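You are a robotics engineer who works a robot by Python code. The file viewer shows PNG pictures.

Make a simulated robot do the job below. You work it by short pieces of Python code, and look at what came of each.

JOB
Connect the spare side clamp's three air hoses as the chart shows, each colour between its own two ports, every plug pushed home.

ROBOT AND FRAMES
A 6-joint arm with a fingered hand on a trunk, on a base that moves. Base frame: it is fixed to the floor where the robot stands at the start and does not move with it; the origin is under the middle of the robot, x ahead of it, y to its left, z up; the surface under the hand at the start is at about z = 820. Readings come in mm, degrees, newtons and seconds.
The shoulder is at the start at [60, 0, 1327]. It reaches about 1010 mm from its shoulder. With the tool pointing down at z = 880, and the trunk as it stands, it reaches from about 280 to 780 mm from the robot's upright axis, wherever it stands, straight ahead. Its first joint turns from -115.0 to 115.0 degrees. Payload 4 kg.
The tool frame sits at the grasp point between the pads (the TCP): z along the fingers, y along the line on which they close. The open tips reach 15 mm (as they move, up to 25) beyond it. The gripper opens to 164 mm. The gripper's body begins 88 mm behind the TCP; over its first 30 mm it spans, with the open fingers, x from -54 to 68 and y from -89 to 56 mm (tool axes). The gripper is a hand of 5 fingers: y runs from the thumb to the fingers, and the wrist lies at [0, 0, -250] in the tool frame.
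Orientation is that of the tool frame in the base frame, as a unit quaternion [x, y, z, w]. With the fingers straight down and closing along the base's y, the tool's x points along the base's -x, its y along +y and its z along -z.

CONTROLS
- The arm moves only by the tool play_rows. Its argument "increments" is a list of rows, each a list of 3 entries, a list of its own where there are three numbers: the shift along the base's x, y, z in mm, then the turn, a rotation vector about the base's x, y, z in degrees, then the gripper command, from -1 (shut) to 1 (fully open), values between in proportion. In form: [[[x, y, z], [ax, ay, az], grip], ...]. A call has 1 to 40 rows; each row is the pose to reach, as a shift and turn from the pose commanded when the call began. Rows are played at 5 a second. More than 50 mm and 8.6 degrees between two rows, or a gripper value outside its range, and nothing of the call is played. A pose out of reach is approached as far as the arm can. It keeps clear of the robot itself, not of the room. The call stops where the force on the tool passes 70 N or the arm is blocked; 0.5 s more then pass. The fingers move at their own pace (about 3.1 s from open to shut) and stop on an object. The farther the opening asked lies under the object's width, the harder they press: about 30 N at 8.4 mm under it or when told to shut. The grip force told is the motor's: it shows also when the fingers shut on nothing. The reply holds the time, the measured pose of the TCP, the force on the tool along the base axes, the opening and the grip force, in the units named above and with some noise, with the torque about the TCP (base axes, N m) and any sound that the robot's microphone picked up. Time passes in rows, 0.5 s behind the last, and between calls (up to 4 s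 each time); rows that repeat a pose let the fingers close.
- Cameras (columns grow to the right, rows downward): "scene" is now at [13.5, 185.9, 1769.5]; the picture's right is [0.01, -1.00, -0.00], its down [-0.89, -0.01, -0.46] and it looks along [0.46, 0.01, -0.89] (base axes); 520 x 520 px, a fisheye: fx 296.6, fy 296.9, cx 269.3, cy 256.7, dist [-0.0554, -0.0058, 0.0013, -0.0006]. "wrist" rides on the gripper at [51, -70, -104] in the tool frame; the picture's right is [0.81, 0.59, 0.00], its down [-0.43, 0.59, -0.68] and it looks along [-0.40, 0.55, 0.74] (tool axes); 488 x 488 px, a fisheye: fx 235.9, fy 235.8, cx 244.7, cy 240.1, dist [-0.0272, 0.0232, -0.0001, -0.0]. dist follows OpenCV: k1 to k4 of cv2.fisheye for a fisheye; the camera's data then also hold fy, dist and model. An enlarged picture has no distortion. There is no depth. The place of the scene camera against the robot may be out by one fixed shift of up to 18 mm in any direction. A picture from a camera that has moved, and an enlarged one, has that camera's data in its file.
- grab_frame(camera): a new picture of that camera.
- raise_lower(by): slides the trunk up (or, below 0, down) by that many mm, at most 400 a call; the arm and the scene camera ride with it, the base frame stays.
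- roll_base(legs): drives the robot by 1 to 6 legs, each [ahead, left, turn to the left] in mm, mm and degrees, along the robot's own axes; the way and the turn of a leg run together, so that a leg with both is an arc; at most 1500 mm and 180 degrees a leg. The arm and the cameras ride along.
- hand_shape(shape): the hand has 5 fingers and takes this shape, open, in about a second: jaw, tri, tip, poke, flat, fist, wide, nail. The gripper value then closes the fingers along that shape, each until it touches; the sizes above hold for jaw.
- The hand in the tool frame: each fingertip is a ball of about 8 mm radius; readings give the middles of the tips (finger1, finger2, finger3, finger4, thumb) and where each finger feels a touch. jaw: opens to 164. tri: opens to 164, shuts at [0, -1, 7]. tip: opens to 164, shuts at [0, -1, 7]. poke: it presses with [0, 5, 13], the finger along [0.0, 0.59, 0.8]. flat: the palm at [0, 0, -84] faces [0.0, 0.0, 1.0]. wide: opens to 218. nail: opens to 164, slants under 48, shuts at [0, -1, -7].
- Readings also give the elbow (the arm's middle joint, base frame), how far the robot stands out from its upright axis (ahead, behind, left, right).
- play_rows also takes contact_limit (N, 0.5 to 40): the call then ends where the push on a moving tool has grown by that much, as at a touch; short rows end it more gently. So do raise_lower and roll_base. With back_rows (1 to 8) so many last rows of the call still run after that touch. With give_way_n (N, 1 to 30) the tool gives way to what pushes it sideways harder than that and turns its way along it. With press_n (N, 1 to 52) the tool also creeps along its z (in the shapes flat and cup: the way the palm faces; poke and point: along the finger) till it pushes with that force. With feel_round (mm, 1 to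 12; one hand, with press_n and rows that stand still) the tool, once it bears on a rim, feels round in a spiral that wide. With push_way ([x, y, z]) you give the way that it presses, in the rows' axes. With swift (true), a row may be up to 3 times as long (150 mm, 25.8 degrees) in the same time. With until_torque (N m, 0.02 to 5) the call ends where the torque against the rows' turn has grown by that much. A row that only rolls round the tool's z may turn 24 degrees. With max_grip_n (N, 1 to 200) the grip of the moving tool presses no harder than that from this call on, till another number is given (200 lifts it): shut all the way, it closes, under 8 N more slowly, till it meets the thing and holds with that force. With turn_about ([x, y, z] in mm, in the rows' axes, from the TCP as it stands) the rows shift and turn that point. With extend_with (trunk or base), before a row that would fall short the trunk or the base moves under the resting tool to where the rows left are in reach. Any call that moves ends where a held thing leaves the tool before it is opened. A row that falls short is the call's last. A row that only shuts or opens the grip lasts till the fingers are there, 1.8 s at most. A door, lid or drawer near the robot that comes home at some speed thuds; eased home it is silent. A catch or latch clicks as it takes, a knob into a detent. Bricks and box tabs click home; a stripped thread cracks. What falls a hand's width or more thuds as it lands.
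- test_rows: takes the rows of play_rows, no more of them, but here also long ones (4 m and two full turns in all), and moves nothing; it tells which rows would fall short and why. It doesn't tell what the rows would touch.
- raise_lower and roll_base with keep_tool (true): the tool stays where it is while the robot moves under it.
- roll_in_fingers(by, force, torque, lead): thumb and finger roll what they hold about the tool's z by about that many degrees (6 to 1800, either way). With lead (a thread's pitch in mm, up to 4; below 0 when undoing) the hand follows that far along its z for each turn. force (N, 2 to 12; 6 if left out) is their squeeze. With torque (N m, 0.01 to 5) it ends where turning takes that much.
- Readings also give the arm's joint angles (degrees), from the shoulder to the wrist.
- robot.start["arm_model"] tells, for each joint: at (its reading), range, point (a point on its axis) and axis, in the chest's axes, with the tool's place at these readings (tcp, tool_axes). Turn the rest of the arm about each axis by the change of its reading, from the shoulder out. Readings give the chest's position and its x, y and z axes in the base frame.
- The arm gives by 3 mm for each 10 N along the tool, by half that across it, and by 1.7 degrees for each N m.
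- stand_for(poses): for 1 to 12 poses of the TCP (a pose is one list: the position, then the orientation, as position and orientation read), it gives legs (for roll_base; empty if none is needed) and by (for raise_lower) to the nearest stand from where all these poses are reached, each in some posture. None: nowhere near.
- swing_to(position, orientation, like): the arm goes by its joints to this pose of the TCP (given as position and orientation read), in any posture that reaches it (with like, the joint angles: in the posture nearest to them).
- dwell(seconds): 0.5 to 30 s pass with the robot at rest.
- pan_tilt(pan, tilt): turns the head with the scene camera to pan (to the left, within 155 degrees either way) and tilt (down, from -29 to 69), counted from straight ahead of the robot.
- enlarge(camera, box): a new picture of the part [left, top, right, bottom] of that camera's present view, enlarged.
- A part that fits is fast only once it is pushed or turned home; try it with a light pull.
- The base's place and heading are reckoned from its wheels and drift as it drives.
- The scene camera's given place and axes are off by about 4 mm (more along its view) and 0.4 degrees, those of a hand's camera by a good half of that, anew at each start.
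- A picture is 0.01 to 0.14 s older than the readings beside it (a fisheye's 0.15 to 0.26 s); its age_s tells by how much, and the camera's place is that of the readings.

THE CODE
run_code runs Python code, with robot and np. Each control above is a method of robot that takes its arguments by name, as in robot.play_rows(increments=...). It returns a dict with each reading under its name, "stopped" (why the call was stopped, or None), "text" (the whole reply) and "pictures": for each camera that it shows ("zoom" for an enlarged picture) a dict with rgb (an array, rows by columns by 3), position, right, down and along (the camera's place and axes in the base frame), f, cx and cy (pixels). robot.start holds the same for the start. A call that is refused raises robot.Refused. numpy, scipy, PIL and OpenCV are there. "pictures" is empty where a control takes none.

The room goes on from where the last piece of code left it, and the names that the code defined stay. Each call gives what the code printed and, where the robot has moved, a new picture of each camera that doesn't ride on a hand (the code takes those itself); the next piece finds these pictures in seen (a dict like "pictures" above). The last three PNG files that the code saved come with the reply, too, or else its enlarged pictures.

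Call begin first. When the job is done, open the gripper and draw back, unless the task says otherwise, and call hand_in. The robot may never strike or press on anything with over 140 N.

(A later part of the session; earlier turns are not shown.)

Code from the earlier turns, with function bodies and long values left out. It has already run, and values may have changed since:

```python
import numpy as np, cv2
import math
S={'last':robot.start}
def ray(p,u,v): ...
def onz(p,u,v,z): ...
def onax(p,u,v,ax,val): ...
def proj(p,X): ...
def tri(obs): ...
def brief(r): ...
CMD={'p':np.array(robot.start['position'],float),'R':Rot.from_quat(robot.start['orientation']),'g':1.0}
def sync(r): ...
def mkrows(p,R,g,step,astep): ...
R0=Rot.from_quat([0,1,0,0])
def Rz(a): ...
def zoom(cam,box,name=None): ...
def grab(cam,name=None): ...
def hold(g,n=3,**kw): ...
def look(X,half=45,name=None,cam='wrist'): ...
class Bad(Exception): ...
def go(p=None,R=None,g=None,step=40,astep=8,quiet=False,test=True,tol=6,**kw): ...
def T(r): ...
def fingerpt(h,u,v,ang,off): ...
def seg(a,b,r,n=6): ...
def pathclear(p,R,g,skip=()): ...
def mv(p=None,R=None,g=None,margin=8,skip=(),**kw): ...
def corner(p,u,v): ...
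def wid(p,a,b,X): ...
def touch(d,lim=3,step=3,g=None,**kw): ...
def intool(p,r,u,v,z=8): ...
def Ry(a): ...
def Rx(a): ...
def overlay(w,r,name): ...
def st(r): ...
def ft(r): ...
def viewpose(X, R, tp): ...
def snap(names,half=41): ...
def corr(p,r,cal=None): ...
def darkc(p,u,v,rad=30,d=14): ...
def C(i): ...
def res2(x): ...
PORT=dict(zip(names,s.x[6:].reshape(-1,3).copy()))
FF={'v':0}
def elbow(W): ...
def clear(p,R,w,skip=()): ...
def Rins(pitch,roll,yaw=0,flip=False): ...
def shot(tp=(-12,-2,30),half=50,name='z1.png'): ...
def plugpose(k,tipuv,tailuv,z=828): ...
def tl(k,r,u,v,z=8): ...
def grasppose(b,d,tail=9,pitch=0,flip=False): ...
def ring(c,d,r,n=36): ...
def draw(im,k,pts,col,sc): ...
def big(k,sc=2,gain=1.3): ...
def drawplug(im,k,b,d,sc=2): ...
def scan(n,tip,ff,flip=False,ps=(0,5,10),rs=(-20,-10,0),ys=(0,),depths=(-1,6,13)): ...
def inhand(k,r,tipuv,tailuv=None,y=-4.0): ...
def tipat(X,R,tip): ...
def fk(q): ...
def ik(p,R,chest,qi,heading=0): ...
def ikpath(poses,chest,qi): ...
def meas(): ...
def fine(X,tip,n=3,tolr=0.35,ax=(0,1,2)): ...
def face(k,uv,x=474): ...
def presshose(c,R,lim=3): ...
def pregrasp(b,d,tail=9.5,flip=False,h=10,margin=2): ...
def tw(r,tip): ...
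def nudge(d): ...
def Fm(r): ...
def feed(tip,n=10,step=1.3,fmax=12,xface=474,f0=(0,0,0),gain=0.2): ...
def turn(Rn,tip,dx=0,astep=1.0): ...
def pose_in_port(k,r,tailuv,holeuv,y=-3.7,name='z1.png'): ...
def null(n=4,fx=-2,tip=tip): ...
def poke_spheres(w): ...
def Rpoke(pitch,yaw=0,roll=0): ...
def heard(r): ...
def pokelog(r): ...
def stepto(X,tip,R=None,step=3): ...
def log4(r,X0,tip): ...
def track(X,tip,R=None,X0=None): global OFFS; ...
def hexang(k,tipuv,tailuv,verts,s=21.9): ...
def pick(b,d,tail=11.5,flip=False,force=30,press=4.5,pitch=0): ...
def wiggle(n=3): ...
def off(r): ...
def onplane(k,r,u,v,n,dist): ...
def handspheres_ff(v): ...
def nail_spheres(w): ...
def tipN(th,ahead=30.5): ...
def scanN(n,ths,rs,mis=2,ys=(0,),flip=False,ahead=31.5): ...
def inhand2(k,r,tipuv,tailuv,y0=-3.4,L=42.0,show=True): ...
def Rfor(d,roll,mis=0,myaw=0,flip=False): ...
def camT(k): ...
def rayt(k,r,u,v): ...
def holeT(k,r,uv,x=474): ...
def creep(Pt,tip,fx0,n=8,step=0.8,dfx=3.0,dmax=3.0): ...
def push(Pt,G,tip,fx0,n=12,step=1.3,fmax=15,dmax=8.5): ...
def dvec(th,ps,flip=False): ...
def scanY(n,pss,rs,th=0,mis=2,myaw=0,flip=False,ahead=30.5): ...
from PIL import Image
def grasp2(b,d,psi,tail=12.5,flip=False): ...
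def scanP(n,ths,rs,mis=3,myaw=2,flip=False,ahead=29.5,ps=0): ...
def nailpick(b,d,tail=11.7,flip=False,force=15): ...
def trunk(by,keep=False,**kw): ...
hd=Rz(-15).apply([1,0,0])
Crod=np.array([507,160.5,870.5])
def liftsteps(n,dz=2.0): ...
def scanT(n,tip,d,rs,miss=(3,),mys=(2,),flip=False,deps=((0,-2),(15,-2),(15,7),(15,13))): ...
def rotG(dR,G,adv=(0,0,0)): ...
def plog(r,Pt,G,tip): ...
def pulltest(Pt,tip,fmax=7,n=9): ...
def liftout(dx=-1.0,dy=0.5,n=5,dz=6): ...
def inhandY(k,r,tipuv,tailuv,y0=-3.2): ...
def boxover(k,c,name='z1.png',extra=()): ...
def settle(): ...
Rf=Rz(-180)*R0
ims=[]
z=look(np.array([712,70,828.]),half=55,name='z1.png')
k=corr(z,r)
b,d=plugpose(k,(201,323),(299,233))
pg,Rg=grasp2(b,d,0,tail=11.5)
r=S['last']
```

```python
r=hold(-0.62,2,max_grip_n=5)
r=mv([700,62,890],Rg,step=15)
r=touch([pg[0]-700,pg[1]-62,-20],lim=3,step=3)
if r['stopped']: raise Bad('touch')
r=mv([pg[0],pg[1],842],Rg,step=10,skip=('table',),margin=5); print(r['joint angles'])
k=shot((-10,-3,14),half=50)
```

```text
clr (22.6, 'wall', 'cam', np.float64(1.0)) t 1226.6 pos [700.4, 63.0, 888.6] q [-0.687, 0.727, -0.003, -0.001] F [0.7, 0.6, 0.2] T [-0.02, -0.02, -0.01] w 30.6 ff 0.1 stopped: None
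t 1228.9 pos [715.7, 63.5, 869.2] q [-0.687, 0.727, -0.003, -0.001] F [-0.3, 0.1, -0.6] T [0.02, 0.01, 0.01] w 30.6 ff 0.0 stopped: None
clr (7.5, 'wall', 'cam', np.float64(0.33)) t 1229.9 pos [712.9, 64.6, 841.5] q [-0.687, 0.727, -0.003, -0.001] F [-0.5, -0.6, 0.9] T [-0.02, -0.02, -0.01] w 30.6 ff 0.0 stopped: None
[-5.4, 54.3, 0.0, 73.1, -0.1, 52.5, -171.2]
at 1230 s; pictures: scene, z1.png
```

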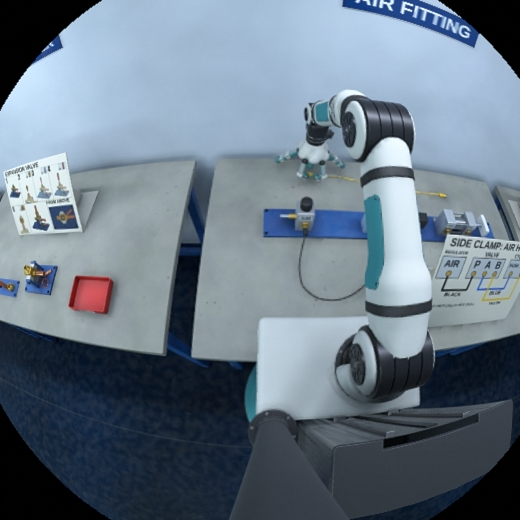

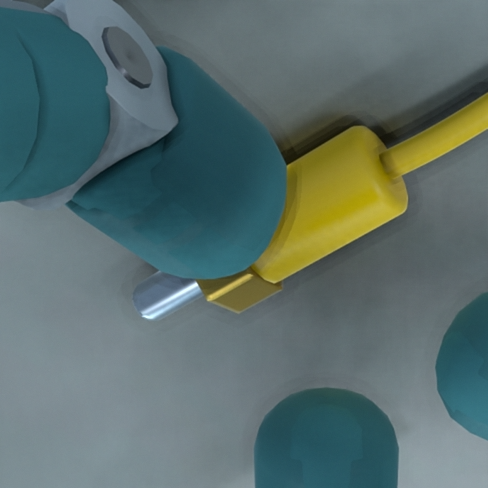

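```python
b,d=plugpose(k,(141,305),(385,166))
yaw=math.degrees(math.atan2(d[1],d[0]))
if yaw>87.5: d=np.array([math.cos(math.radians(87.5)),math.sin(math.radians(87.5)),0])
k=nailpick(b,d,tail=11.5)
```

```text
tip [721.15  94.13 828.  ] tail [717.87  51.77 828.  ] len 42.5 dir 85.6
xy err [-0.14 -1.84] [-0.6, 0.2, 0.9]
xy err [ 0.56 -0.84] [ 0.36  0.03 -0.17]
xy err [ 0.46 -0.44] [0.04 0.11 0.04]
xy err [-0.94  0.46] [0.28 0.52 0.09]
t 1237.1 pos [715.8, 61.7, 820.6] q [-0.684, 0.729, -0.001, -0.002] F [0.2, -1.2, 1.0] T [-0.02, -0.01, -0.03] w 31.2 ff 0.1 stopped: stopped in row 13: the force on the tool changed by as much as was asked; the commanded pose now lies on the row's line, as far along as the tool got
on table [715.1, 62.7, 820.3] [715.76  63.46 819.5 ]
time: 1240.1 | position: [716.4, 63.1, 822.5] | orientation: [-0.684, 0.729, -0.004, 0.001] | force: [-0.8, -0.6, 6.1] | mean force: [-0.03, 0.05, 3.55] | torque: [-0.04, -0.23, -0.01] | gripper_width: 15.5 | finger_force: 5.0 | shape: nail | fingertips: [[104.7, -34.5, -4.3], [7.7, 11.8, -7.9], [-8.4, 11.8, -7.3], [-106.4, -34.0, -5.8], [0.6, -15.4, -8.3]] | touch: [[105.5, -33.5, 2.4], [9.2, 5.0, -6.9], [-10.1, 6.3, -6.8], [-106.3, -34.5, 0.0], [0.6, -9.1, -6.5]] | 
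time: 1243.3 | position: [716.2, 61.9, 843.0] | orientation: [-0.684, 0.729, -0.001, -0.001] | force: [-0.2, -0.1, 0.1] | mean force: [0.51, 0.37, 0.06] | torque: [-0.02, 0.02, -0.01] | gripper_width: 12.6 | finger_force: 15.4 | shape: nail | fingertips: [[94.5, -31.4, 3.2], [8.5, 10.9, -7.2], [-6.2, 9.9, -9.1], [-97.0, -31.6, 1.8], [0.1, -13.1, -8.0]] | touch: [-, [7.1, 6.1, -7.8], [-7.0, 5.9, -5.8], -, [-0.1, -7.6, -7.2]] |
at 1243 s; pictures: scene, z1.png
```

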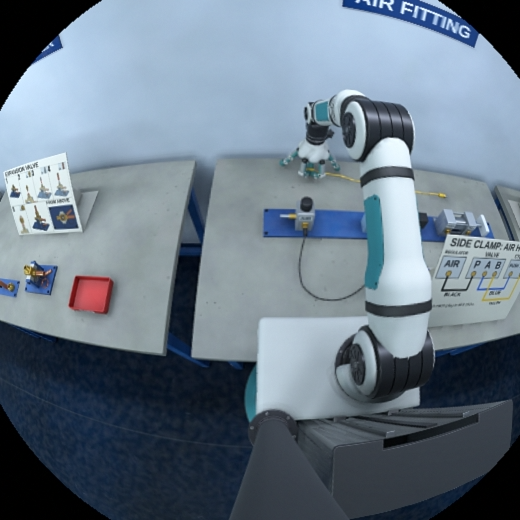

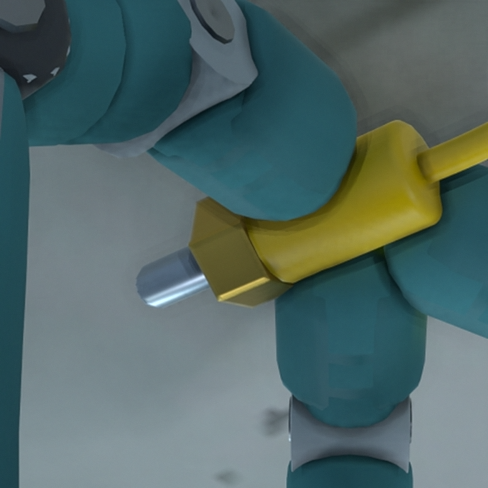

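```python
tipY,dY=inhand2(k,S['shot'][1],(147,288),(414,163))
r=hold(-1,2,max_grip_n=17)
r=go([700,64,900],step=10); r=go([650,100,1040],Rz(70)*R0,step=12,astep=3)
r=trunk(170)
r=go([630,270,1235],Rz(50)*R0,step=12,astep=3)
z=look(np.array([630,100,850.]),half=80,name='z1.png',cam='scene')
```

```text
tip [-30.17  -4.29  -4.42] tail [11.75 -3.05 -6.79] nosedown 3.2 yaw(+y) -1.7
t 1245.5 pos [698.1, 64.3, 897.4] q [-0.684, 0.729, -0.001, -0.001] F [0.9, -0.3, 0.5] T [0.02, 0.0, -0.01] w 12.4 ff 17.2 stopped: None
t 1248.6 pos [649.5, 100.5, 1036.8] q [-0.579, 0.815, 0.0, -0.002] F [0.7, 1.0, -1.0] T [0.01, 0.0, -0.01] w 12.4 ff 17.5 stopped: None
trunk [650.2, 100.3, 1206.1] 12.0 [-9.5, 30.3, 0.0, 84.1, 0.1, 65.8, -151.2] [1.9, 1.8, 1302.8] None []
t 1254.8 pos [629.3, 271.6, 1233.9] q [-0.427, 0.904, 0.0, -0.002] F [-0.1, 1.2, -0.7] T [0.02, 0.0, 0.03] w 12.0 ff 12.3 stopped: None
at 1255 s; pictures: scene, z1.png
```

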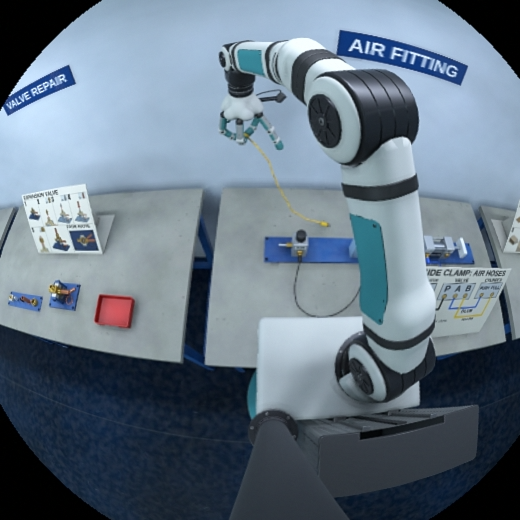

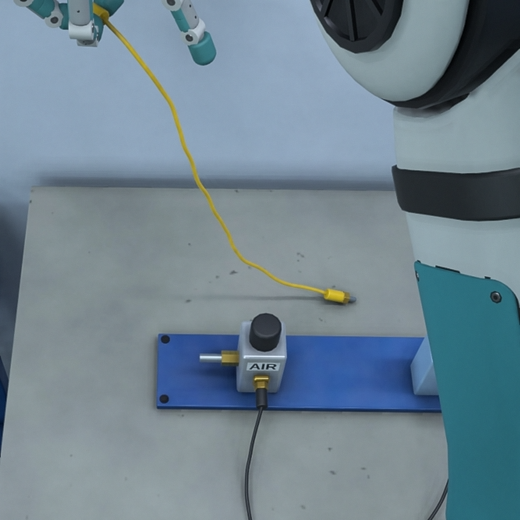

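```python
r=hold(-1,3,max_grip_n=17); st(r)
k=shot((-12,-3,-7),name='z2.png')
```

```text
time: 1256.5 | position: [629.5, 271.2, 1234.0] | orientation: [-0.427, 0.904, 0.001, -0.003] | force: [0.0, 0.0, 0.7] | mean force: [-0.09, 0.16, -0.58] | torque: [0.02, 0.02, -0.02] | gripper_width: 12.1 | finger_force: 12.3 | shape: nail | fingertips: [[94.5, -31.4, 3.2], [8.5, 10.9, -7.2], [-7.6, 9.8, -7.7], [-97.0, -31.6, 1.8], [0.1, -13.1, -8.0]] | touch: [-, [8.6, 5.4, -7.5], [-10.1, 4.9, -5.5], -, [-0.2, -8.2, -7.1]] |
at 1258 s; pictures: scene, z2.png
```

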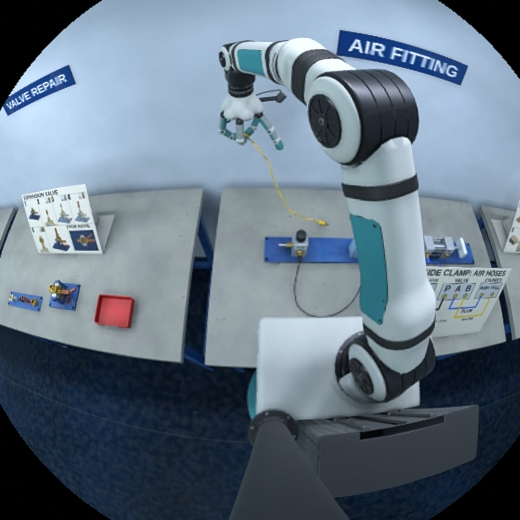

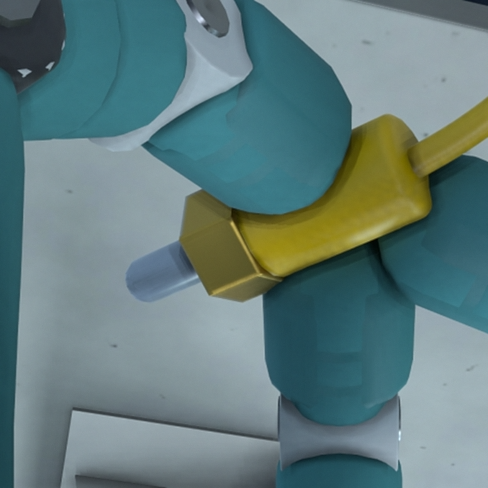

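```python
tipY,dY=inhand2(k,S['shot'][1],(135,283),(404,158))
r=robot.dwell(seconds=3); S['last']=r; st(r)
k=shot((-12,-3,-7),name='z2.png')
```

```text
tip [-30.99  -4.79  -4.35] tail [10.93 -2.91 -6.08] nosedown 2.4 yaw(+y) -2.6
time: 1262.2 | position: [629.5, 271.2, 1234.0] | orientation: [-0.427, 0.904, 0.001, -0.003] | force: [-0.1, -0.2, -1.3] | mean force: [-0.01, -0.02, -0.31] | torque: [0.04, -0.01, 0.01] | gripper_width: 12.1 | finger_force: 11.9 | shape: nail | fingertips: [[94.5, -31.4, 3.2], [8.5, 10.9, -7.2], [-7.3, 10.9, -7.8], [-97.0, -31.6, 1.8], [0.1, -13.1, -8.0]] | touch: [-, [7.4, 5.2, -8.1], [-9.8, 4.8, -4.9], -, [-0.9, -8.1, -5.9]] |
at 1263 s; pictures: scene, z2.png
```

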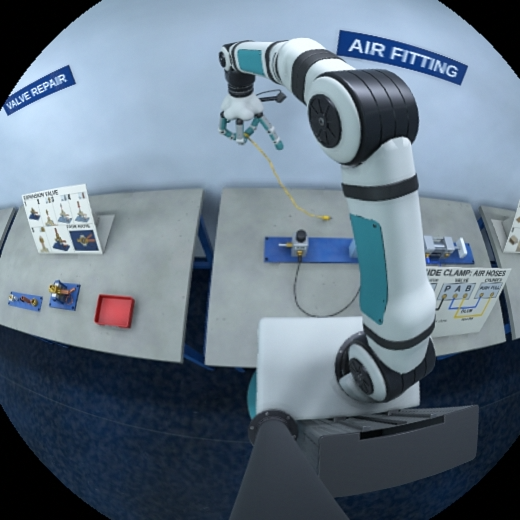

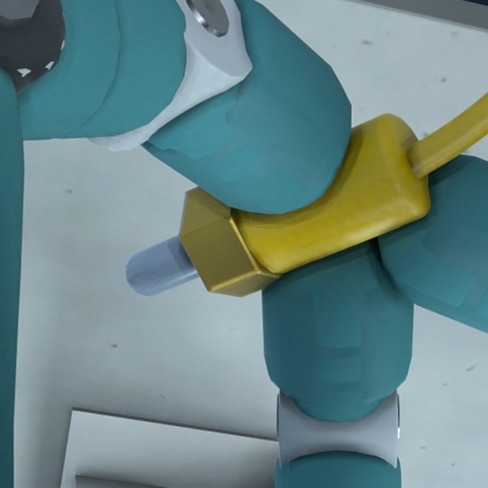

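```python
r=trunk(85)
r=go([615,275,1345],step=4); r=go([600,275,1375],step=5); print(r['gripper_width'],r['finger_force'],r.get('touch'))
z=look(np.array([600,270,850.]),half=50,name='z1.png',cam='scene')
r=go([400,270,1375],Rz(20)*R0,step=8,astep=3); print(r.get('touch'))
r=trunk(-45)
z=look(np.array([400,265,850.]),half=50,name='z2.png',cam='scene')
```

```text
trunk [629.8, 272.7, 1319.9] 12.6 [-25.2, 34.3, 0.0, 73.4, 0.1, 72.5, -115.3] [2.6, 3.8, 1386.9] None []
t 1266.5 pos [614.6, 274.3, 1343.7] q [-0.427, 0.904, 0.001, -0.002] F [0.1, -0.6, -0.6] T [0.04, 0.0, 0.0] w 12.6 ff 11.4 stopped: None
t 1268.7 pos [600.7, 272.4, 1371.7] q [-0.427, 0.904, 0.001, -0.002] F [0.4, 0.3, 0.1] T [0.03, -0.04, -0.03] w 12.6 ff 12.2 stopped: None
12.6 12.2 [None, [7.5, 5.0, -7.7], [-10.2, 4.5, -5.7], None, [-0.2, -7.5, -6.8]]
t 1274.4 pos [397.6, 268.6, 1373.8] q [-0.178, 0.984, -0.001, -0.003] F [0.1, 0.3, -0.4] T [0.01, 0.0, -0.07] w 12.6 ff 11.7 stopped: None
[None, [7.8, 5.4, -8.0], [-9.9, 5.4, -5.9], None, [0.6, -7.8, -8.2]]
trunk [399.1, 270.4, 1329.4] 13.1 [-38.2, 0.5, 0.0, 111.8, 0.1, 67.9, -72.2] [1.9, 2.4, 1345.7] None []
at 1276 s; pictures: scene, z1.png, z2.png
```

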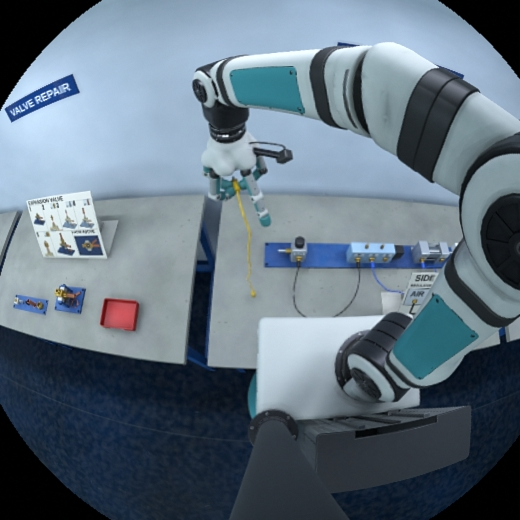

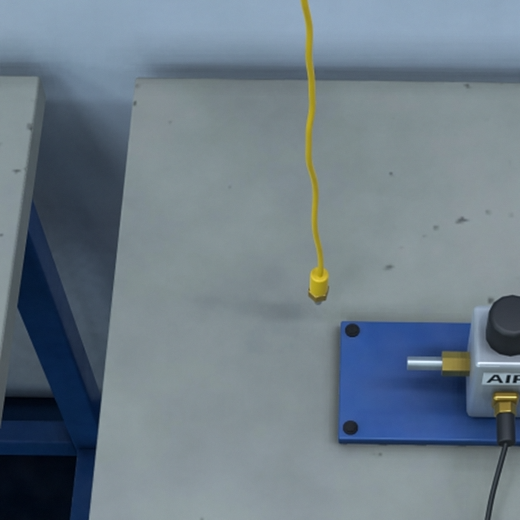

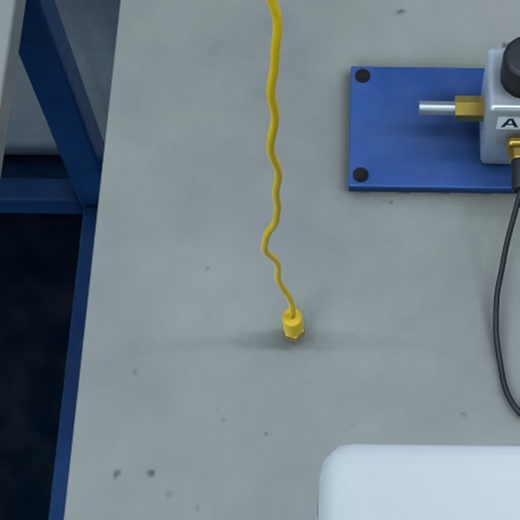

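```python
r=go([410,150,1305],Rz(10)*R0,step=10,astep=3); r=go([420,30,1235],R0,step=12,astep=3)
r=trunk(-190)
r=go([430,30,1000],step=15)
z=look(np.array([400,100,850.]),half=75,name='z1.png',cam='scene')
k=shot((-12,-3,-7),name='z2.png'); st(S['last'])
```

```text
t 1279.2 pos [409.1, 148.5, 1304.0] q [-0.089, 0.996, -0.001, -0.001] F [0.0, -0.1, -0.9] T [0.03, -0.01, -0.01] w 13.1 ff 11.7 stopped: None
t 1282.0 pos [419.8, 29.6, 1233.2] q [-0.003, 1.0, 0.0, 0.002] F [-0.2, -0.4, -0.1] T [-0.01, 0.01, -0.01] w 13.1 ff 11.5 stopped: None
trunk [419.4, 27.3, 1043.8] 12.2 [-4.2, -4.0, 0.0, 131.5, 0.0, 52.3, -86.1] [0.7, 1.6, 1154.7] None []
t 1286.2 pos [431.8, 31.5, 999.6] q [-0.003, 1.0, 0.0, 0.002] F [-0.6, 0.7, 0.7] T [0.02, 0.01, -0.01] w 12.1 ff 12.4 stopped: None
time: 1286.7 | position: [431.6, 31.4, 999.8] | orientation: [-0.003, 1.0, 0.0, 0.002] | force: [-0.8, 0.3, -0.5] | mean force: [0.18, 0.09, -0.49] | torque: [0.0, -0.03, 0.01] | gripper_width: 12.2 | finger_force: 11.8 | shape: nail | fingertips: [[94.5, -31.4, 3.2], [8.5, 10.9, -7.2], [-8.3, 10.0, -8.0], [-97.0, -31.6, 1.8], [0.5, -13.0, -7.8]] | touch: [-, [8.3, 4.8, -8.0], [-9.8, 4.5, -5.6], -, [0.4, -9.0, -7.2]] |
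at 1287 s; pictures: scene, z1.png, z2.png
```

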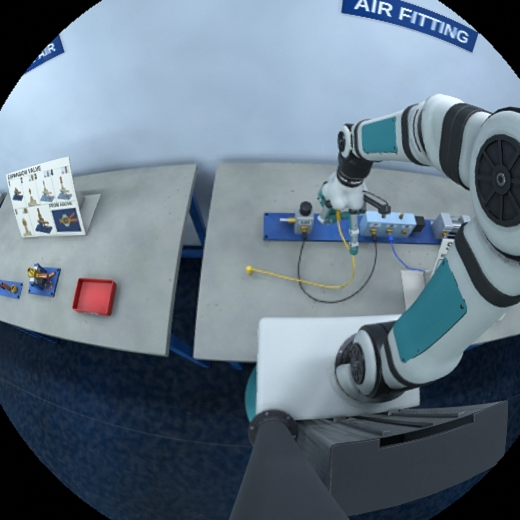

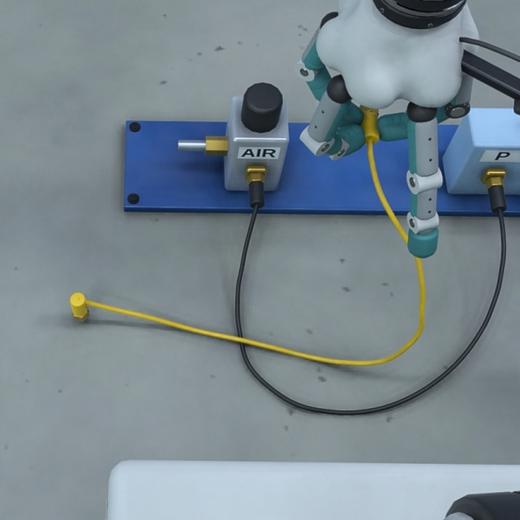

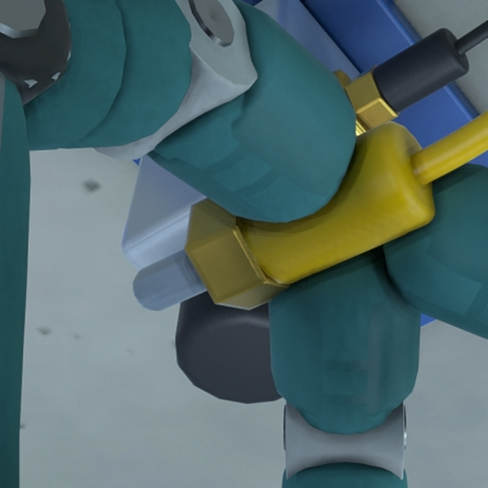

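```python
tip,dY=inhand2(k,S['shot'][1],(143,291),(408,166))
Rk=Rins(0,15,-15); X0=Crod+hd*(-12)+[0,0,-11.5]
r=mv(X0+[-8,10,135]-Rk.apply(tip),Rk,step=18,astep=4)
r=mv(X0+[0,18,70]-Rk.apply(tip),Rk,step=12,margin=5)
r=mv(X0+[0,18,6]-Rk.apply(tip),Rk,step=10,margin=5)
r=mv(X0+[1,4,1]-Rk.apply(tip),Rk,step=6,margin=2)
OFFS=np.zeros(3)
r=track(X0+[1,1,0],tip,Rk); r=track(X0+[3,0,0],tip,Rk)
X1=Crod+hd*4+[0,0,-11.5]
for s_ in (-8,-4,0,0):
    r=track(X1+hd*s_,tip,Rk)
    if np.linalg.norm(Fm(r))>4: raise Bad('contact')
k=shot((-20,-3,-5),half=55,name='z1.png')
```

```text
tip [-31.01  -4.37  -3.63] tail [10.91 -3.06 -5.81] nosedown 3.0 yaw(+y) -1.8
clr (42.6, 'knob0', 'f4', np.float64(0.68)) t 1288.9 pos [458.7, 186.1, 989.8] q [0.125, 0.984, -0.127, -0.018] F [-0.8, -0.3, 0.3] T [0.02, 0.02, -0.03] w 12.2 ff 11.9 stopped: None
clr (19.0, 'reg', 'f4', np.float64(1.0)) t 1290.5 pos [467.0, 196.1, 923.3] q [0.125, 0.984, -0.127, -0.019] F [0.1, 0.3, 0.5] T [-0.04, 0.0, 0.05] w 12.2 ff 11.8 stopped: None
clr (14.4, 'reg', 'f4', np.float64(0.25)) t 1292.8 pos [466.9, 196.3, 860.5] q [0.124, 0.984, -0.126, -0.018] F [0.3, 0.4, -0.3] T [-0.03, -0.03, 0.03] w 12.7 ff 12.2 stopped: None
clr (6.4, 'reg', 'f4', np.float64(1.0)) t 1293.7 pos [466.2, 179.8, 855.3] q [0.125, 0.984, -0.126, -0.019] F [-0.4, 0.0, -0.3] T [-0.09, 0.01, 0.0] w 12.7 ff 12.1 stopped: None
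[-0.37  1.17 -0.31] F [ 0.32  0.23 -0.19] T [0.02, -0.04, -0.01] f4 [-97.0, -31.6, 1.8] None w 11.9 12.1
[0.83 2.17 0.09] F [ 0.    0.04 -0.2 ] T [-0.01, 0.04, 0.0] f4 [-97.0, -31.6, 1.8] None w 11.9 12.0
[-1.3  -0.76 -0.51] F [ 0.   -0.07 -0.23] T [0.01, 0.01, -0.02] f4 [-97.0, -31.6, 1.8] None w 11.9 11.7
[1.03 1.57 0.79] F [-0.07 -0.4  -0.15] T [0.0, -0.01, 0.0] f4 [-97.0, -31.6, 1.8] None w 11.9 11.7
[-0.25 -0.96 -0.97] F [-0.01 -0.02 -0.28] T [0.01, -0.01, 0.0] f4 [-97.0, -31.6, 1.8] None w 11.8 11.8
[-0.33 -0.89 -1.01] F [-0.09 -0.17  0.42] T [0.02, 0.05, 0.01] f4 [-97.0, -31.6, 1.8] None w 11.8 11.7
at 1300 s; pictures: scene, z1.png
```

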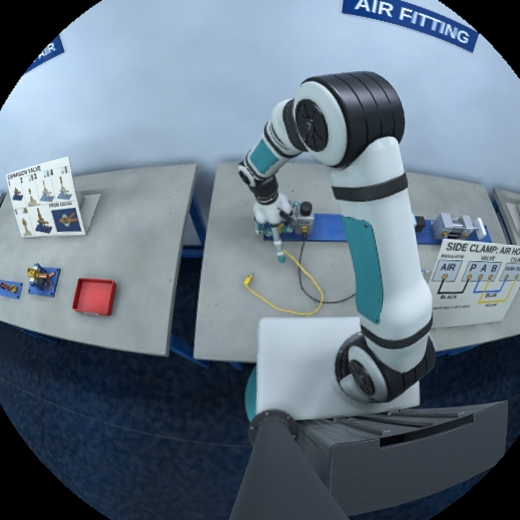

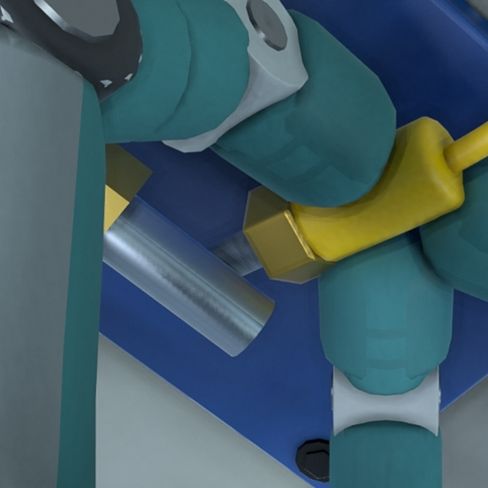

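```python
for i in range(8):
    liftsteps(1,dz=1.8)
    if tw(S['last'],tip)[2]-X1[2]>10.8 or S['last']['gripper_width']<9.5: break
for i in range(3):
    r=nudge([0,0,-2.7]); print(tw(r,tip)-X1,Fm(r),r['gripper_width'],r.get('touch'))
r=nudge(-hd*6); r=nudge(-hd*6)
k=shot((-12,-3,-7),half=50,name='z1.png'); st(S['last'])
```

```text
[1.87 0.12 2.6 ] [-0.12  0.03  0.05] 11.8 12.0 [None, [8.2, 5.2, -8.0], [-9.9, 4.4, -4.9], None, [0.1, -8.5, -6.5]]
[-1.03 -0.09  2.89] [-0.07 -0.45 -0.31] 11.8 11.6 [None, [8.2, 4.6, -8.3], [-9.3, 5.5, -4.3], None, [0.4, -8.3, -6.8]]
[ 0.97 -0.59  5.59] [-0.86 -0.13 -1.67] 12.7 12.7 [None, [8.7, 5.3, -8.1], [-8.9, 5.5, -2.5], None, [0.7, -8.4, -6.9]]
[-0.25 -0.66  5.23] [-0.16 -0.36 -2.3 ] 12.6 17.1 [None, [7.9, 5.3, -8.5], [-8.9, 4.7, -1.4], None, [-0.6, -8.6, -7.0]]
[-0.46 -0.22  7.38] [ 0.48 -0.8  -3.88] 12.2 16.4 [None, [7.6, 5.1, -8.1], [-8.6, 5.3, -1.1], None, [-0.6, -7.9, -7.0]]
[-0.24  1.43  9.77] [ 0.43 -0.06 -5.17] 11.4 17.2 [None, [7.8, 5.3, -7.9], [-7.7, 5.5, 0.2], None, [-1.0, -8.1, -6.2]]
[-1.44  0.33 10.87] [ 0.54  0.12 -5.54] 11.3 16.8 [None, [7.9, 5.4, -8.4], [-7.1, 4.9, 0.7], None, [-1.2, -8.1, -5.9]]
[-1.06  0.48  7.18] [-0.75 -0.39 -3.2 ] 12.0 [None, [8.4, 5.0, -8.1], [-8.0, 3.9, -1.1], None, [-1.4, -7.6, -6.5]]
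[-0.03  1.01  5.59] [-0.13 -0.04 -1.15] 12.3 [None, [7.6, 4.7, -7.9], [-8.9, 4.0, -0.4], None, [-1.2, -8.7, -5.8]]
[ 0.07 -0.29  4.89] [-0.07 -0.48 -0.21] 12.6 [None, [7.6, 5.1, -7.4], [-9.0, 3.0, -2.6], None, [-1.1, -8.1, -6.1]]
time: 1310.5 | position: [470.6, 173.4, 859.2] | orientation: [0.124, 0.984, -0.126, -0.018] | force: [-0.1, -0.4, -0.3] | mean force: [0.02, -0.04, -0.4] | torque: [0.01, -0.03, 0.0] | gripper_width: 12.6 | finger_force: 16.9 | shape: nail | fingertips: [[94.5, -31.4, 3.2], [8.8, 9.4, -8.3], [-8.7, 9.8, -8.6], [-97.0, -31.6, 1.8], [-0.1, -13.0, -7.6]] | touch: [-, [8.0, 5.6, -8.1], [-8.8, 3.9, -1.8], -, [-0.9, -9.2, -6.1]] |
at 1311 s; pictures: scene, z1.png
```

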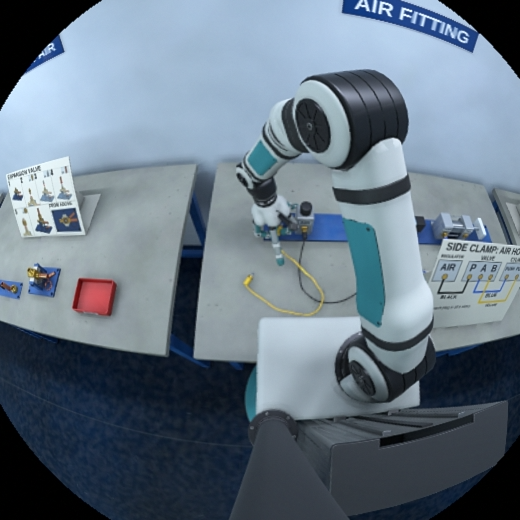

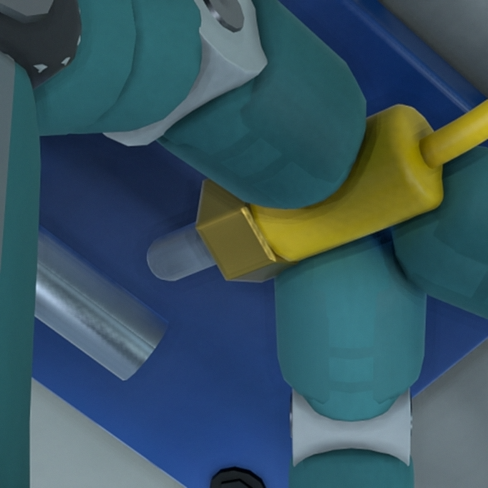

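```python
tip,dN=inhand2(k,S['shot'][1],(157,260),(424,152))
scanT('B',tip,dN,(7,10,13),miss=(3,5),mys=(1,))
```

```text
tip [-30.07  -5.03  -1.68] tail [11.62 -2.77 -6.23] nosedown 6.2 yaw(+y) -3.1
B mis 3 my 1 roll 7  -2 valve,   2 plugA/f3 | -13 valve,   2 plugA/f3 |  -9 valve,   0 portA/f3 |  13 sol,  -6 valve/f3
B mis 3 my 1 roll 10  -2 valve,  -0 plugA/f3 | -13 valve,  -0 plugA/f3 |  -8 valve,  -2 portA/f3 |  13 m2,  -6 valve/f3
B mis 3 my 1 roll 13  -2 valve,  -3 plugA/f3 | -12 valve,  -3 plugA/f3 |  -8 valve,  -3 portA/f3 |  10 m2,  -6 valve/f3
B mis 5 my 1 roll 7  -3 valve,   1 plugA/f3 | -13 valve,   1 plugA/f3 |  -8 valve,   0 portA/f3 |  13 sol,  -5 valve/f3
B mis 5 my 1 roll 10  -2 valve,  -1 plugA/f3 | -13 valve,  -1 plugA/f3 |  -7 valve,  -2 portA/f3 |  13 m2,  -5 valve/f3
B mis 5 my 1 roll 13  -2 valve,  -3 plugA/f3 | -13 valve,  -3 plugA/f3 |  -7 valve,  -3 portA/f3 |  10 m2,  -5 portA/f3
at 1311 s; pictures: none, as the robot has not moved
```

```python
r=hold(-1,2,max_grip_n=15); FF['v']=15
r=mv(CMD['p']+[0,14,8],step=8,margin=2); r=mv(CMD['p']+[0,2,70],step=15,margin=5); r=mv(CMD['p']+[0,0,70],step=20)
PB=PORT['B'].copy(); Ri=Rfor(dN,7.5,4,1.5)
r=mv(PB+[-5,200,135]-Ri.apply(tip),Ri,step=25,astep=4)
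r=trunk(-25,keep=True)
for dd,h in ((12,120),(8,85),(6,48),(0,21),(-3.5,0),(13,0)):
    print(dd,h,[q for q in clear(PB+[dd,0,h]-Ri.apply(tip),Ri,12,('portB',)) if q[1] in('chart','cbase')])
print(ikpath([(PB+[0,0,h]-Ri.apply(tip),Ri) for h in (130,60,0)],r['chest position'],r['joint angles']))
r=mv(PB+[14,0,110]-Ri.apply(tip),Ri,step=18); print(r['joint angles'],r['elbow'])
k=shot((-12,-3,-7),half=50,name='z1.png'); st(S['last'])
```

```text
clr (9.3, 'reg', 'f4', np.float64(0.5)) t 1312.2 pos [470.2, 187.3, 867.1] q [0.125, 0.984, -0.128, -0.017] F [0.5, -0.3, -0.8] T [0.0, 0.01, 0.0] w 12.7 ff 14.6 stopped: None
clr (12.6, 'reg', 'f4', np.float64(0.12)) t 1313.7 pos [469.9, 190.4, 938.4] q [0.124, 0.983, -0.131, -0.017] F [0.1, -0.2, -0.1] T [-0.04, 0.02, 0.02] w 12.7 ff 15.0 stopped: None
clr (29.8, 'knob1', 'f4', np.float64(0.12)) t 1315.0 pos [468.2, 189.7, 1005.6] q [0.124, 0.984, -0.13, -0.017] F [0.4, 0.2, 0.5] T [-0.03, 0.02, 0.03] w 12.7 ff 14.9 stopped: None
clr (62.7, 'knob0', 'f4', np.float64(0.23)) t 1318.0 pos [439.4, -23.3, 995.8] q [-0.044, 0.993, -0.065, 0.088] F [0.1, -0.7, -1.1] T [-0.02, 0.02, 0.01] w 12.7 ff 15.1 stopped: None
trunk [439.2, -23.6, 995.6] 12.7 [-0.9, -5.1, 0.0, 137.3, -11.8, 38.1, -85.4] [0.1, 0.6, 1128.0] None []
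12 120 [(41.8, 'chart', 'cam'), (132.6, 'cbase', 'f1')]
8 85 [(43.8, 'chart', 'palm'), (97.6, 'cbase', 'f1')]
6 48 [(47.4, 'chart', 'palm'), (60.6, 'cbase', 'f1')]
0 21 [(30.7, 'chart', 'palm'), (33.6, 'cbase', 'f1')]
-3.5 0 [(12.6, 'cbase', 'f1'), (18.6, 'chart', 'arm')]
13 0 [(12.7, 'cbase', 'f1'), (31.8, 'chart', 'arm')]
[(array([  30.,    4.,    0.,  128.,   -2.,   36., -123.]), 19, np.float64(0.0)), (array([  30.,   13.,    0.,  130.,   -2.,   25., -122.]), 17, np.float64(0.0)), (array([  30.,   21.,    0.,  130.,   -4.,   16., -121.]), 17, np.float64(0.0))]
clr (35.4, 'chart', 'cam', np.float64(0.56)) t 1322.5 pos [459.3, -223.3, 973.1] q [-0.044, 0.993, -0.065, 0.088] F [0.2, 0.1, -0.5] T [-0.02, 0.01, -0.01] w 12.6 ff 14.6 stopped: None
[28.8, 7.8, 0.0, 126.7, -2.2, 33.0, -122.1] [136.1, -40.6, 1473.7]
time: 1323.0 | position: [459.2, -223.3, 973.1] | orientation: [-0.044, 0.993, -0.065, 0.088] | force: [-1.3, 0.0, -0.5] | mean force: [0.0, 0.11, -0.54] | torque: [0.01, -0.01, 0.03] | gripper_width: 12.6 | finger_force: 14.9 | shape: nail | fingertips: [[94.5, -31.4, 3.2], [7.4, 9.3, -8.1], [-8.5, 11.2, -8.2], [-97.0, -31.6, 1.8], [-0.1, -14.1, -8.7]] | touch: [-, [7.6, 5.1, -8.5], [-8.3, 3.8, -2.1], -, [-0.2, -9.1, -6.7]] |
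at 1323 s; pictures: scene, z1.png
```

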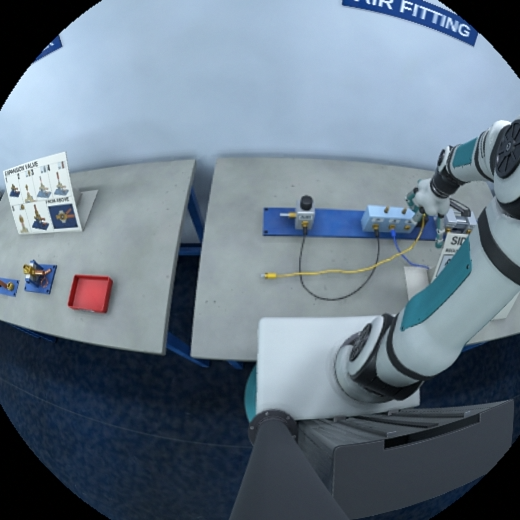

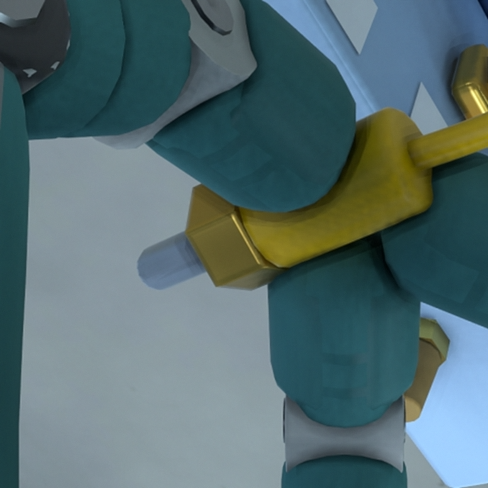

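```python
tip,dN=inhand2(k,S['shot'][1],(147,269),(411,154),y0=-3.7)
Ri=Rfor(dN,7.5,4,1.5); OFFS=np.zeros(3)
r=mv(PB+[8,0,85]-Ri.apply(tip),Ri,step=10,margin=-3)
for dd,h in ((7,64),(6,48),(5,35),(3,27),(0,21),(-3,15),(-3.5,8),(-3.5,2),(-3.5,0)):
    r=track(PB+[dd,-1,h],tip,Ri,PB)
k=shot((-25,-3,-3),half=50,name='z1.png'); st(S['last'])
```

```text
tip [-30.3   -4.66  -1.96] tail [11.47 -3.34 -6.15] nosedown 5.7 yaw(+y) -1.8
clr (31.8, 'm2', 'f3', np.float64(1.0)) t 1324.1 pos [451.6, -221.8, 946.2] q [-0.036, 0.994, -0.066, 0.085] F [0.5, -1.2, 0.0] T [-0.01, -0.03, 0.01] w 12.6 ff 15.6 stopped: None
[ 7.15  0.28 64.57] F [ 0.61 -0.21  0.01] T [0.05, 0.0, 0.02] f4 [-97.0, -31.6, 1.8] None w 12.6 15.3
[ 5.55  0.08 47.47] F [-0.29  0.02 -0.07] T [0.05, 0.02, -0.01] f4 [-97.0, -31.6, 1.8] None w 12.7 15.1
[ 5.45 -0.62 34.27] F [-0.29  0.01 -0.24] T [-0.02, 0.04, 0.02] f4 [-97.0, -31.6, 1.8] None w 12.5 15.6
[ 2.65 -1.12 26.87] F [0.13 0.51 0.13] T [0.0, 0.01, -0.01] f4 [-97.0, -31.6, 1.8] None w 12.4 14.2
[ 1.05 -1.32 21.27] F [0.68 0.56 0.44] T [0.0, 0.01, 0.01] f4 [-97.7, -31.6, 1.0] [-79.8, -27.4, -11.7] w 12.4 14.5
[-2.81 -2.54 17.85] F [2.31 0.67 3.82] T [-0.09, -0.28, 0.08] f4 [-102.2, -32.6, -1.1] [-83.7, -27.8, -14.3] w 12.4 15.0
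[-1.6  -1.1  12.04] F [3.89 0.56 9.04] T [-0.19, -0.58, 0.11] f4 [-104.8, -33.7, -3.8] [-85.2, -27.9, -20.0] w 12.4 15.3
[-0.92 -1.72  6.06] F [ 3.49  0.06 14.14] T [-0.24, -0.92, 0.11] f4 [-109.1, -34.8, -6.4] [-85.8, -29.7, -25.4] w 12.4 14.8
Traceback (most recent call last):
  File "code202", line 5, in <module>
    r=track(PB+[dd,-1,h],tip,Ri,PB)
  File "code97", line 8, in track
    if np.linalg.norm(Fm(r))>14: raise Bad('force')
                                 ^^^^^^^^^^^^^^^^^^
Bad: force
at 1335 s; pictures: scene
```

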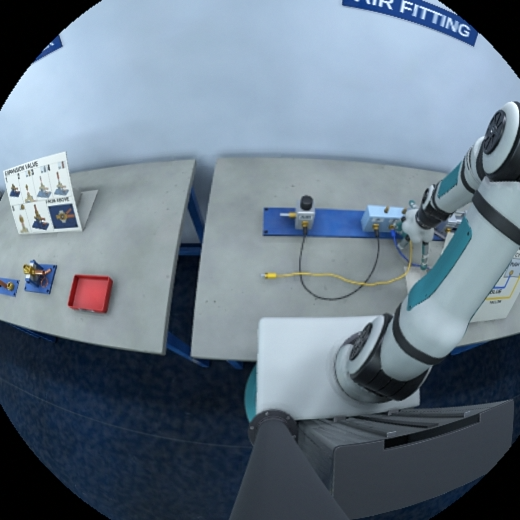

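```python
k=shot((-25,-3,-3),half=50,name='z1.png'); st(S['last']); print(tw(S['last'],tip)-PB, CMD['p']-np.array(S['last']['position']))
```

```text
time: 1335.7 | position: [443.8, -225.4, 867.6] | orientation: [-0.035, 0.992, -0.072, 0.1] | force: [4.6, 0.1, 13.6] | mean force: [4.07, -0.28, 13.77] | torque: [-0.23, -0.9, 0.11] | gripper_width: 12.4 | finger_force: 15.3 | shape: nail | fingertips: [[94.5, -31.4, 3.2], [8.7, 9.4, -7.9], [-8.5, 11.2, -8.2], [-109.1, -34.8, -6.4], [0.5, -12.7, -7.8]] | touch: [-, [8.4, 5.1, -7.9], [-7.8, 3.9, -2.1], [-86.1, -29.6, -25.2], [-0.4, -8.7, -7.1]] | 
[-1.   -1.66  6.  ] [-4.47  0.73 -6.87]
at 1336 s; pictures: scene, z1.png
```

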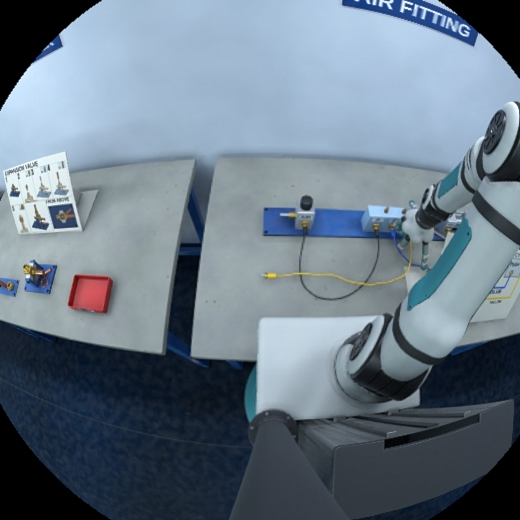

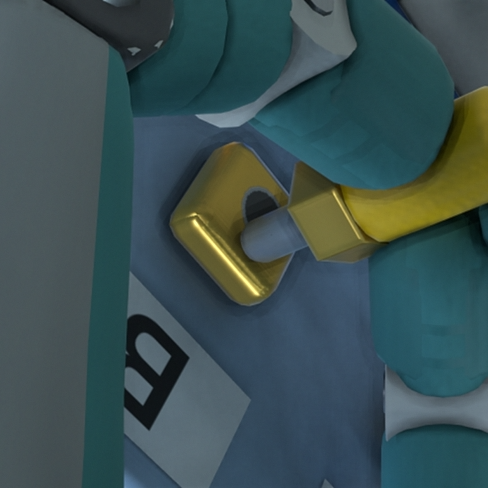

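```python
r=hold(-1,4,max_grip_n=8); log4(r,PB,tip)
for i in range(8):
    e=PB+[-2.8,-1,0]-tw(S['last'],tip)
    if np.abs(e).max()<0.8: break
    r=nudge(np.clip(e*0.7,-1.5,1.5)); log4(r,PB,tip)
    if np.linalg.norm(Fm(r))>20: break
k=shot((-25,-3,-3),half=50,name='z1.png'); st(S['last'])
```

```text
[-1.1  -1.66  6.  ] F [ 3.77  0.51 13.59] T [-0.24, -0.88, 0.11] f4 [-109.1, -34.8, -6.4] [-85.7, -30.4, -24.4] w 12.7 8.5
[-2.34 -2.34  4.93] F [ 5.73 -0.45 15.55] T [-0.27, -1.03, 0.12] f4 [-109.9, -36.0, -8.2] [-85.8, -28.2, -25.2] w 13.4 7.8
[-4.79 -0.4   2.14] F [ 5.22 -1.58 14.  ] T [-0.22, -0.94, 0.03] f4 [-113.5, -37.2, -11.6] [-88.6, -30.0, -28.1] w 12.8 7.7
[-2.15  0.17  0.63] F [ 3.55 -0.12 14.67] T [-0.23, -0.98, 0.02] f4 [-113.5, -37.2, -11.6] [-88.5, -30.0, -29.3] w 12.8 8.0
[-1.94 -1.63  1.33] F [ 3.48  1.19 15.59] T [-0.31, -1.06, 0.18] f4 [-114.6, -37.4, -12.1] [-88.8, -29.3, -29.7] w 12.8 8.1
[-1.94 -1.63  1.33] F [ 3.94  1.54 15.38] T [-0.33, -1.05, 0.19] f4 [-114.6, -37.4, -12.1] [-88.0, -28.5, -29.7] w 12.7 8.1
[-1.24 -1.14  0.53] F [ 6.28 -0.28 15.73] T [-0.32, -1.01, 0.1] f4 [-114.6, -37.4, -12.1] [-88.1, -28.7, -29.0] w 12.8 8.5
[-4.46 -0.49 -0.9 ] F [ 7.36 -0.06 16.29] T [-0.29, -1.03, 0.13] f4 [-114.6, -37.4, -12.1] [-89.0, -29.3, -28.8] w 12.7 8.0
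[-4.44 -0.53 -0.87] F [ 6.52  0.47 15.86] T [-0.29, -1.01, 0.12] f4 [-114.6, -37.4, -12.1] [-89.2, -29.2, -29.5] w 12.6 8.0
time: 1343.1 | position: [440.4, -224.3, 860.6] | orientation: [-0.035, 0.991, -0.074, 0.102] | force: [7.0, -0.1, 16.1] | mean force: [6.43, 0.75, 16.17] | torque: [-0.29, -0.99, 0.16] | gripper_width: 12.6 | finger_force: 8.1 | shape: nail | fingertips: [[94.5, -31.4, 3.2], [6.9, 12.8, -8.6], [-7.7, 10.9, -7.5], [-114.6, -37.4, -12.1], [-0.8, -14.6, -8.2]] | touch: [-, [6.8, 5.8, -8.2], [-8.4, 5.4, -2.9], [-88.8, -29.5, -29.5], [-0.4, -7.9, -7.0]] |
at 1343 s; pictures: scene, z1.png
```

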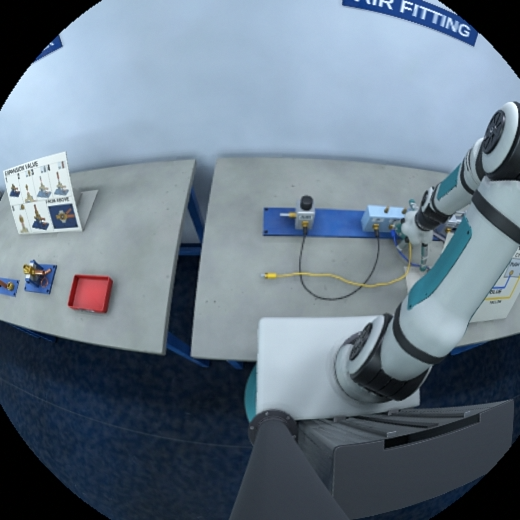

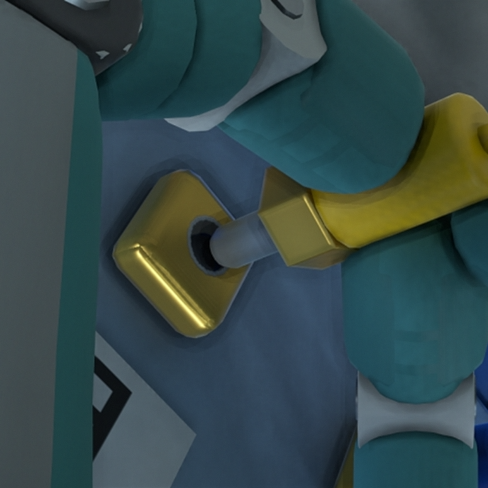

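```python
r=S['shot'][1]; H=holeT(k,r,(208,245)); print('hole',H,H-PB)
tip2,d2=inhand2(k,r,(220,248),(480,136),y0=-3.5)
print('tip-hole',tw(r,tip2)-H)
tip=tip2; dN=d2
Pt=PB+np.clip((H-PB)*0.8,-1.5,1.5)*[0,1,1]; print(Pt)
for i in range(9):
    e=Pt-tw(S['last'],tip)
    r=nudge([0.9,np.clip(e[1]*0.6,-1,1),np.clip(e[2]*0.7,-1.2,1.2)]); log4(r,Pt,tip)
    if Fm(r)[0]<-1.5 or tw(r,tip)[0]-Pt[0]>2.5: break
k=shot((-25,-3,-3),half=50,name='z1.png')
```

```text
hole [ 474.   -225.33  866.28] [-0.27  0.21 -3.78]
tip [-30.17  -4.54  -1.88] tail [11.59 -3.1  -6.14] nosedown 5.8 yaw(+y) -2.0
tip-hole [-4.28 -0.64  2.79]
[ 474.27 -225.37  868.55]
[-1.11 -1.86  0.98] F [ 5.19  0.24 17.1 ] T [-0.32, -1.15, 0.15] f4 [-114.6, -37.4, -12.1] [-88.5, -28.9, -29.5] w 12.6 8.0
[-1.31 -0.94  0.79] F [ 3.94 -0.41 16.33] T [-0.32, -1.1, 0.04] f4 [-113.9, -37.9, -12.1] [-87.7, -28.9, -30.1] w 12.6 7.7
[-1.4   0.92  0.73] F [ 3.07 -1.   16.81] T [-0.29, -1.16, -0.02] f4 [-113.9, -37.9, -12.1] [-88.6, -30.7, -30.6] w 12.6 8.1
[-1.12  0.84  0.49] F [ 1.35 -0.97 17.5 ] T [-0.25, -1.22, 0.02] f4 [-113.9, -37.9, -12.1] [-86.8, -30.2, -30.3] w 12.7 7.4
[-0.79  0.48  0.73] F [ 0.63  0.3  16.19] T [-0.29, -1.19, 0.06] f4 [-113.9, -37.9, -12.1] [-86.9, -29.3, -30.9] w 12.7 7.5
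[-1.02  0.23 -0.41] F [-1.59 -0.6  17.64] T [-0.29, -1.18, 0.07] f4 [-113.9, -37.9, -12.1] [-86.0, -29.2, -31.2] w 12.7 7.9
at 1348 s; pictures: scene, z1.png
```

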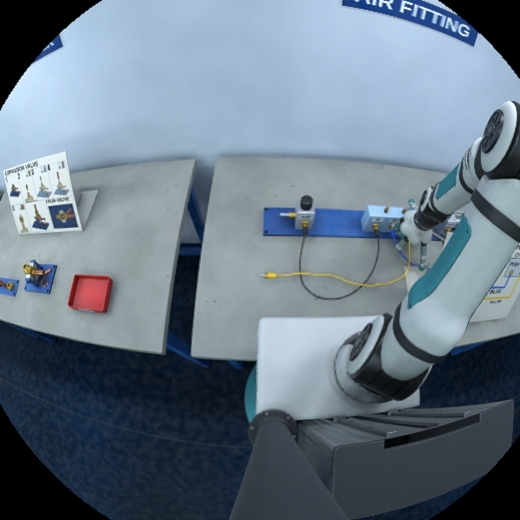

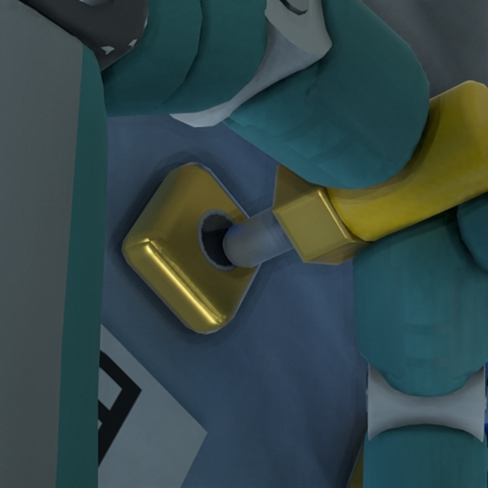

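```python
r=S['shot'][1]
o,da=rayt(k,r,233,246); s=(tip-o)@da; tnew=o+da*s; print('tip',tnew,tip); tw_=tw(r,tnew); print(tw_-PB)
for gap in (0,1,2,3):
    H=holeT(k,r,(218,240),x=tw_[0]+gap); print(gap,'hole-PB',H-PB,'hole-tip',H-tw_)
boxover(k,PB,extra=[tw_])
```

```text
tip [-29.55  -3.57  -2.04] [-30.17  -4.54  -1.88]
[-1.7   1.32 -2.02]
0 hole-PB [-1.7  -1.23 -0.58] hole-tip [ 0.   -2.55  1.45]
1 hole-PB [-0.7  -0.64 -1.54] hole-tip [ 1.   -1.96  0.48]
2 hole-PB [ 0.3  -0.05 -2.51] hole-tip [ 2.   -1.37 -0.49]
3 hole-PB [ 1.3   0.54 -3.48] hole-tip [ 3.   -0.78 -1.45]
at 1348 s; pictures: z1.png
```

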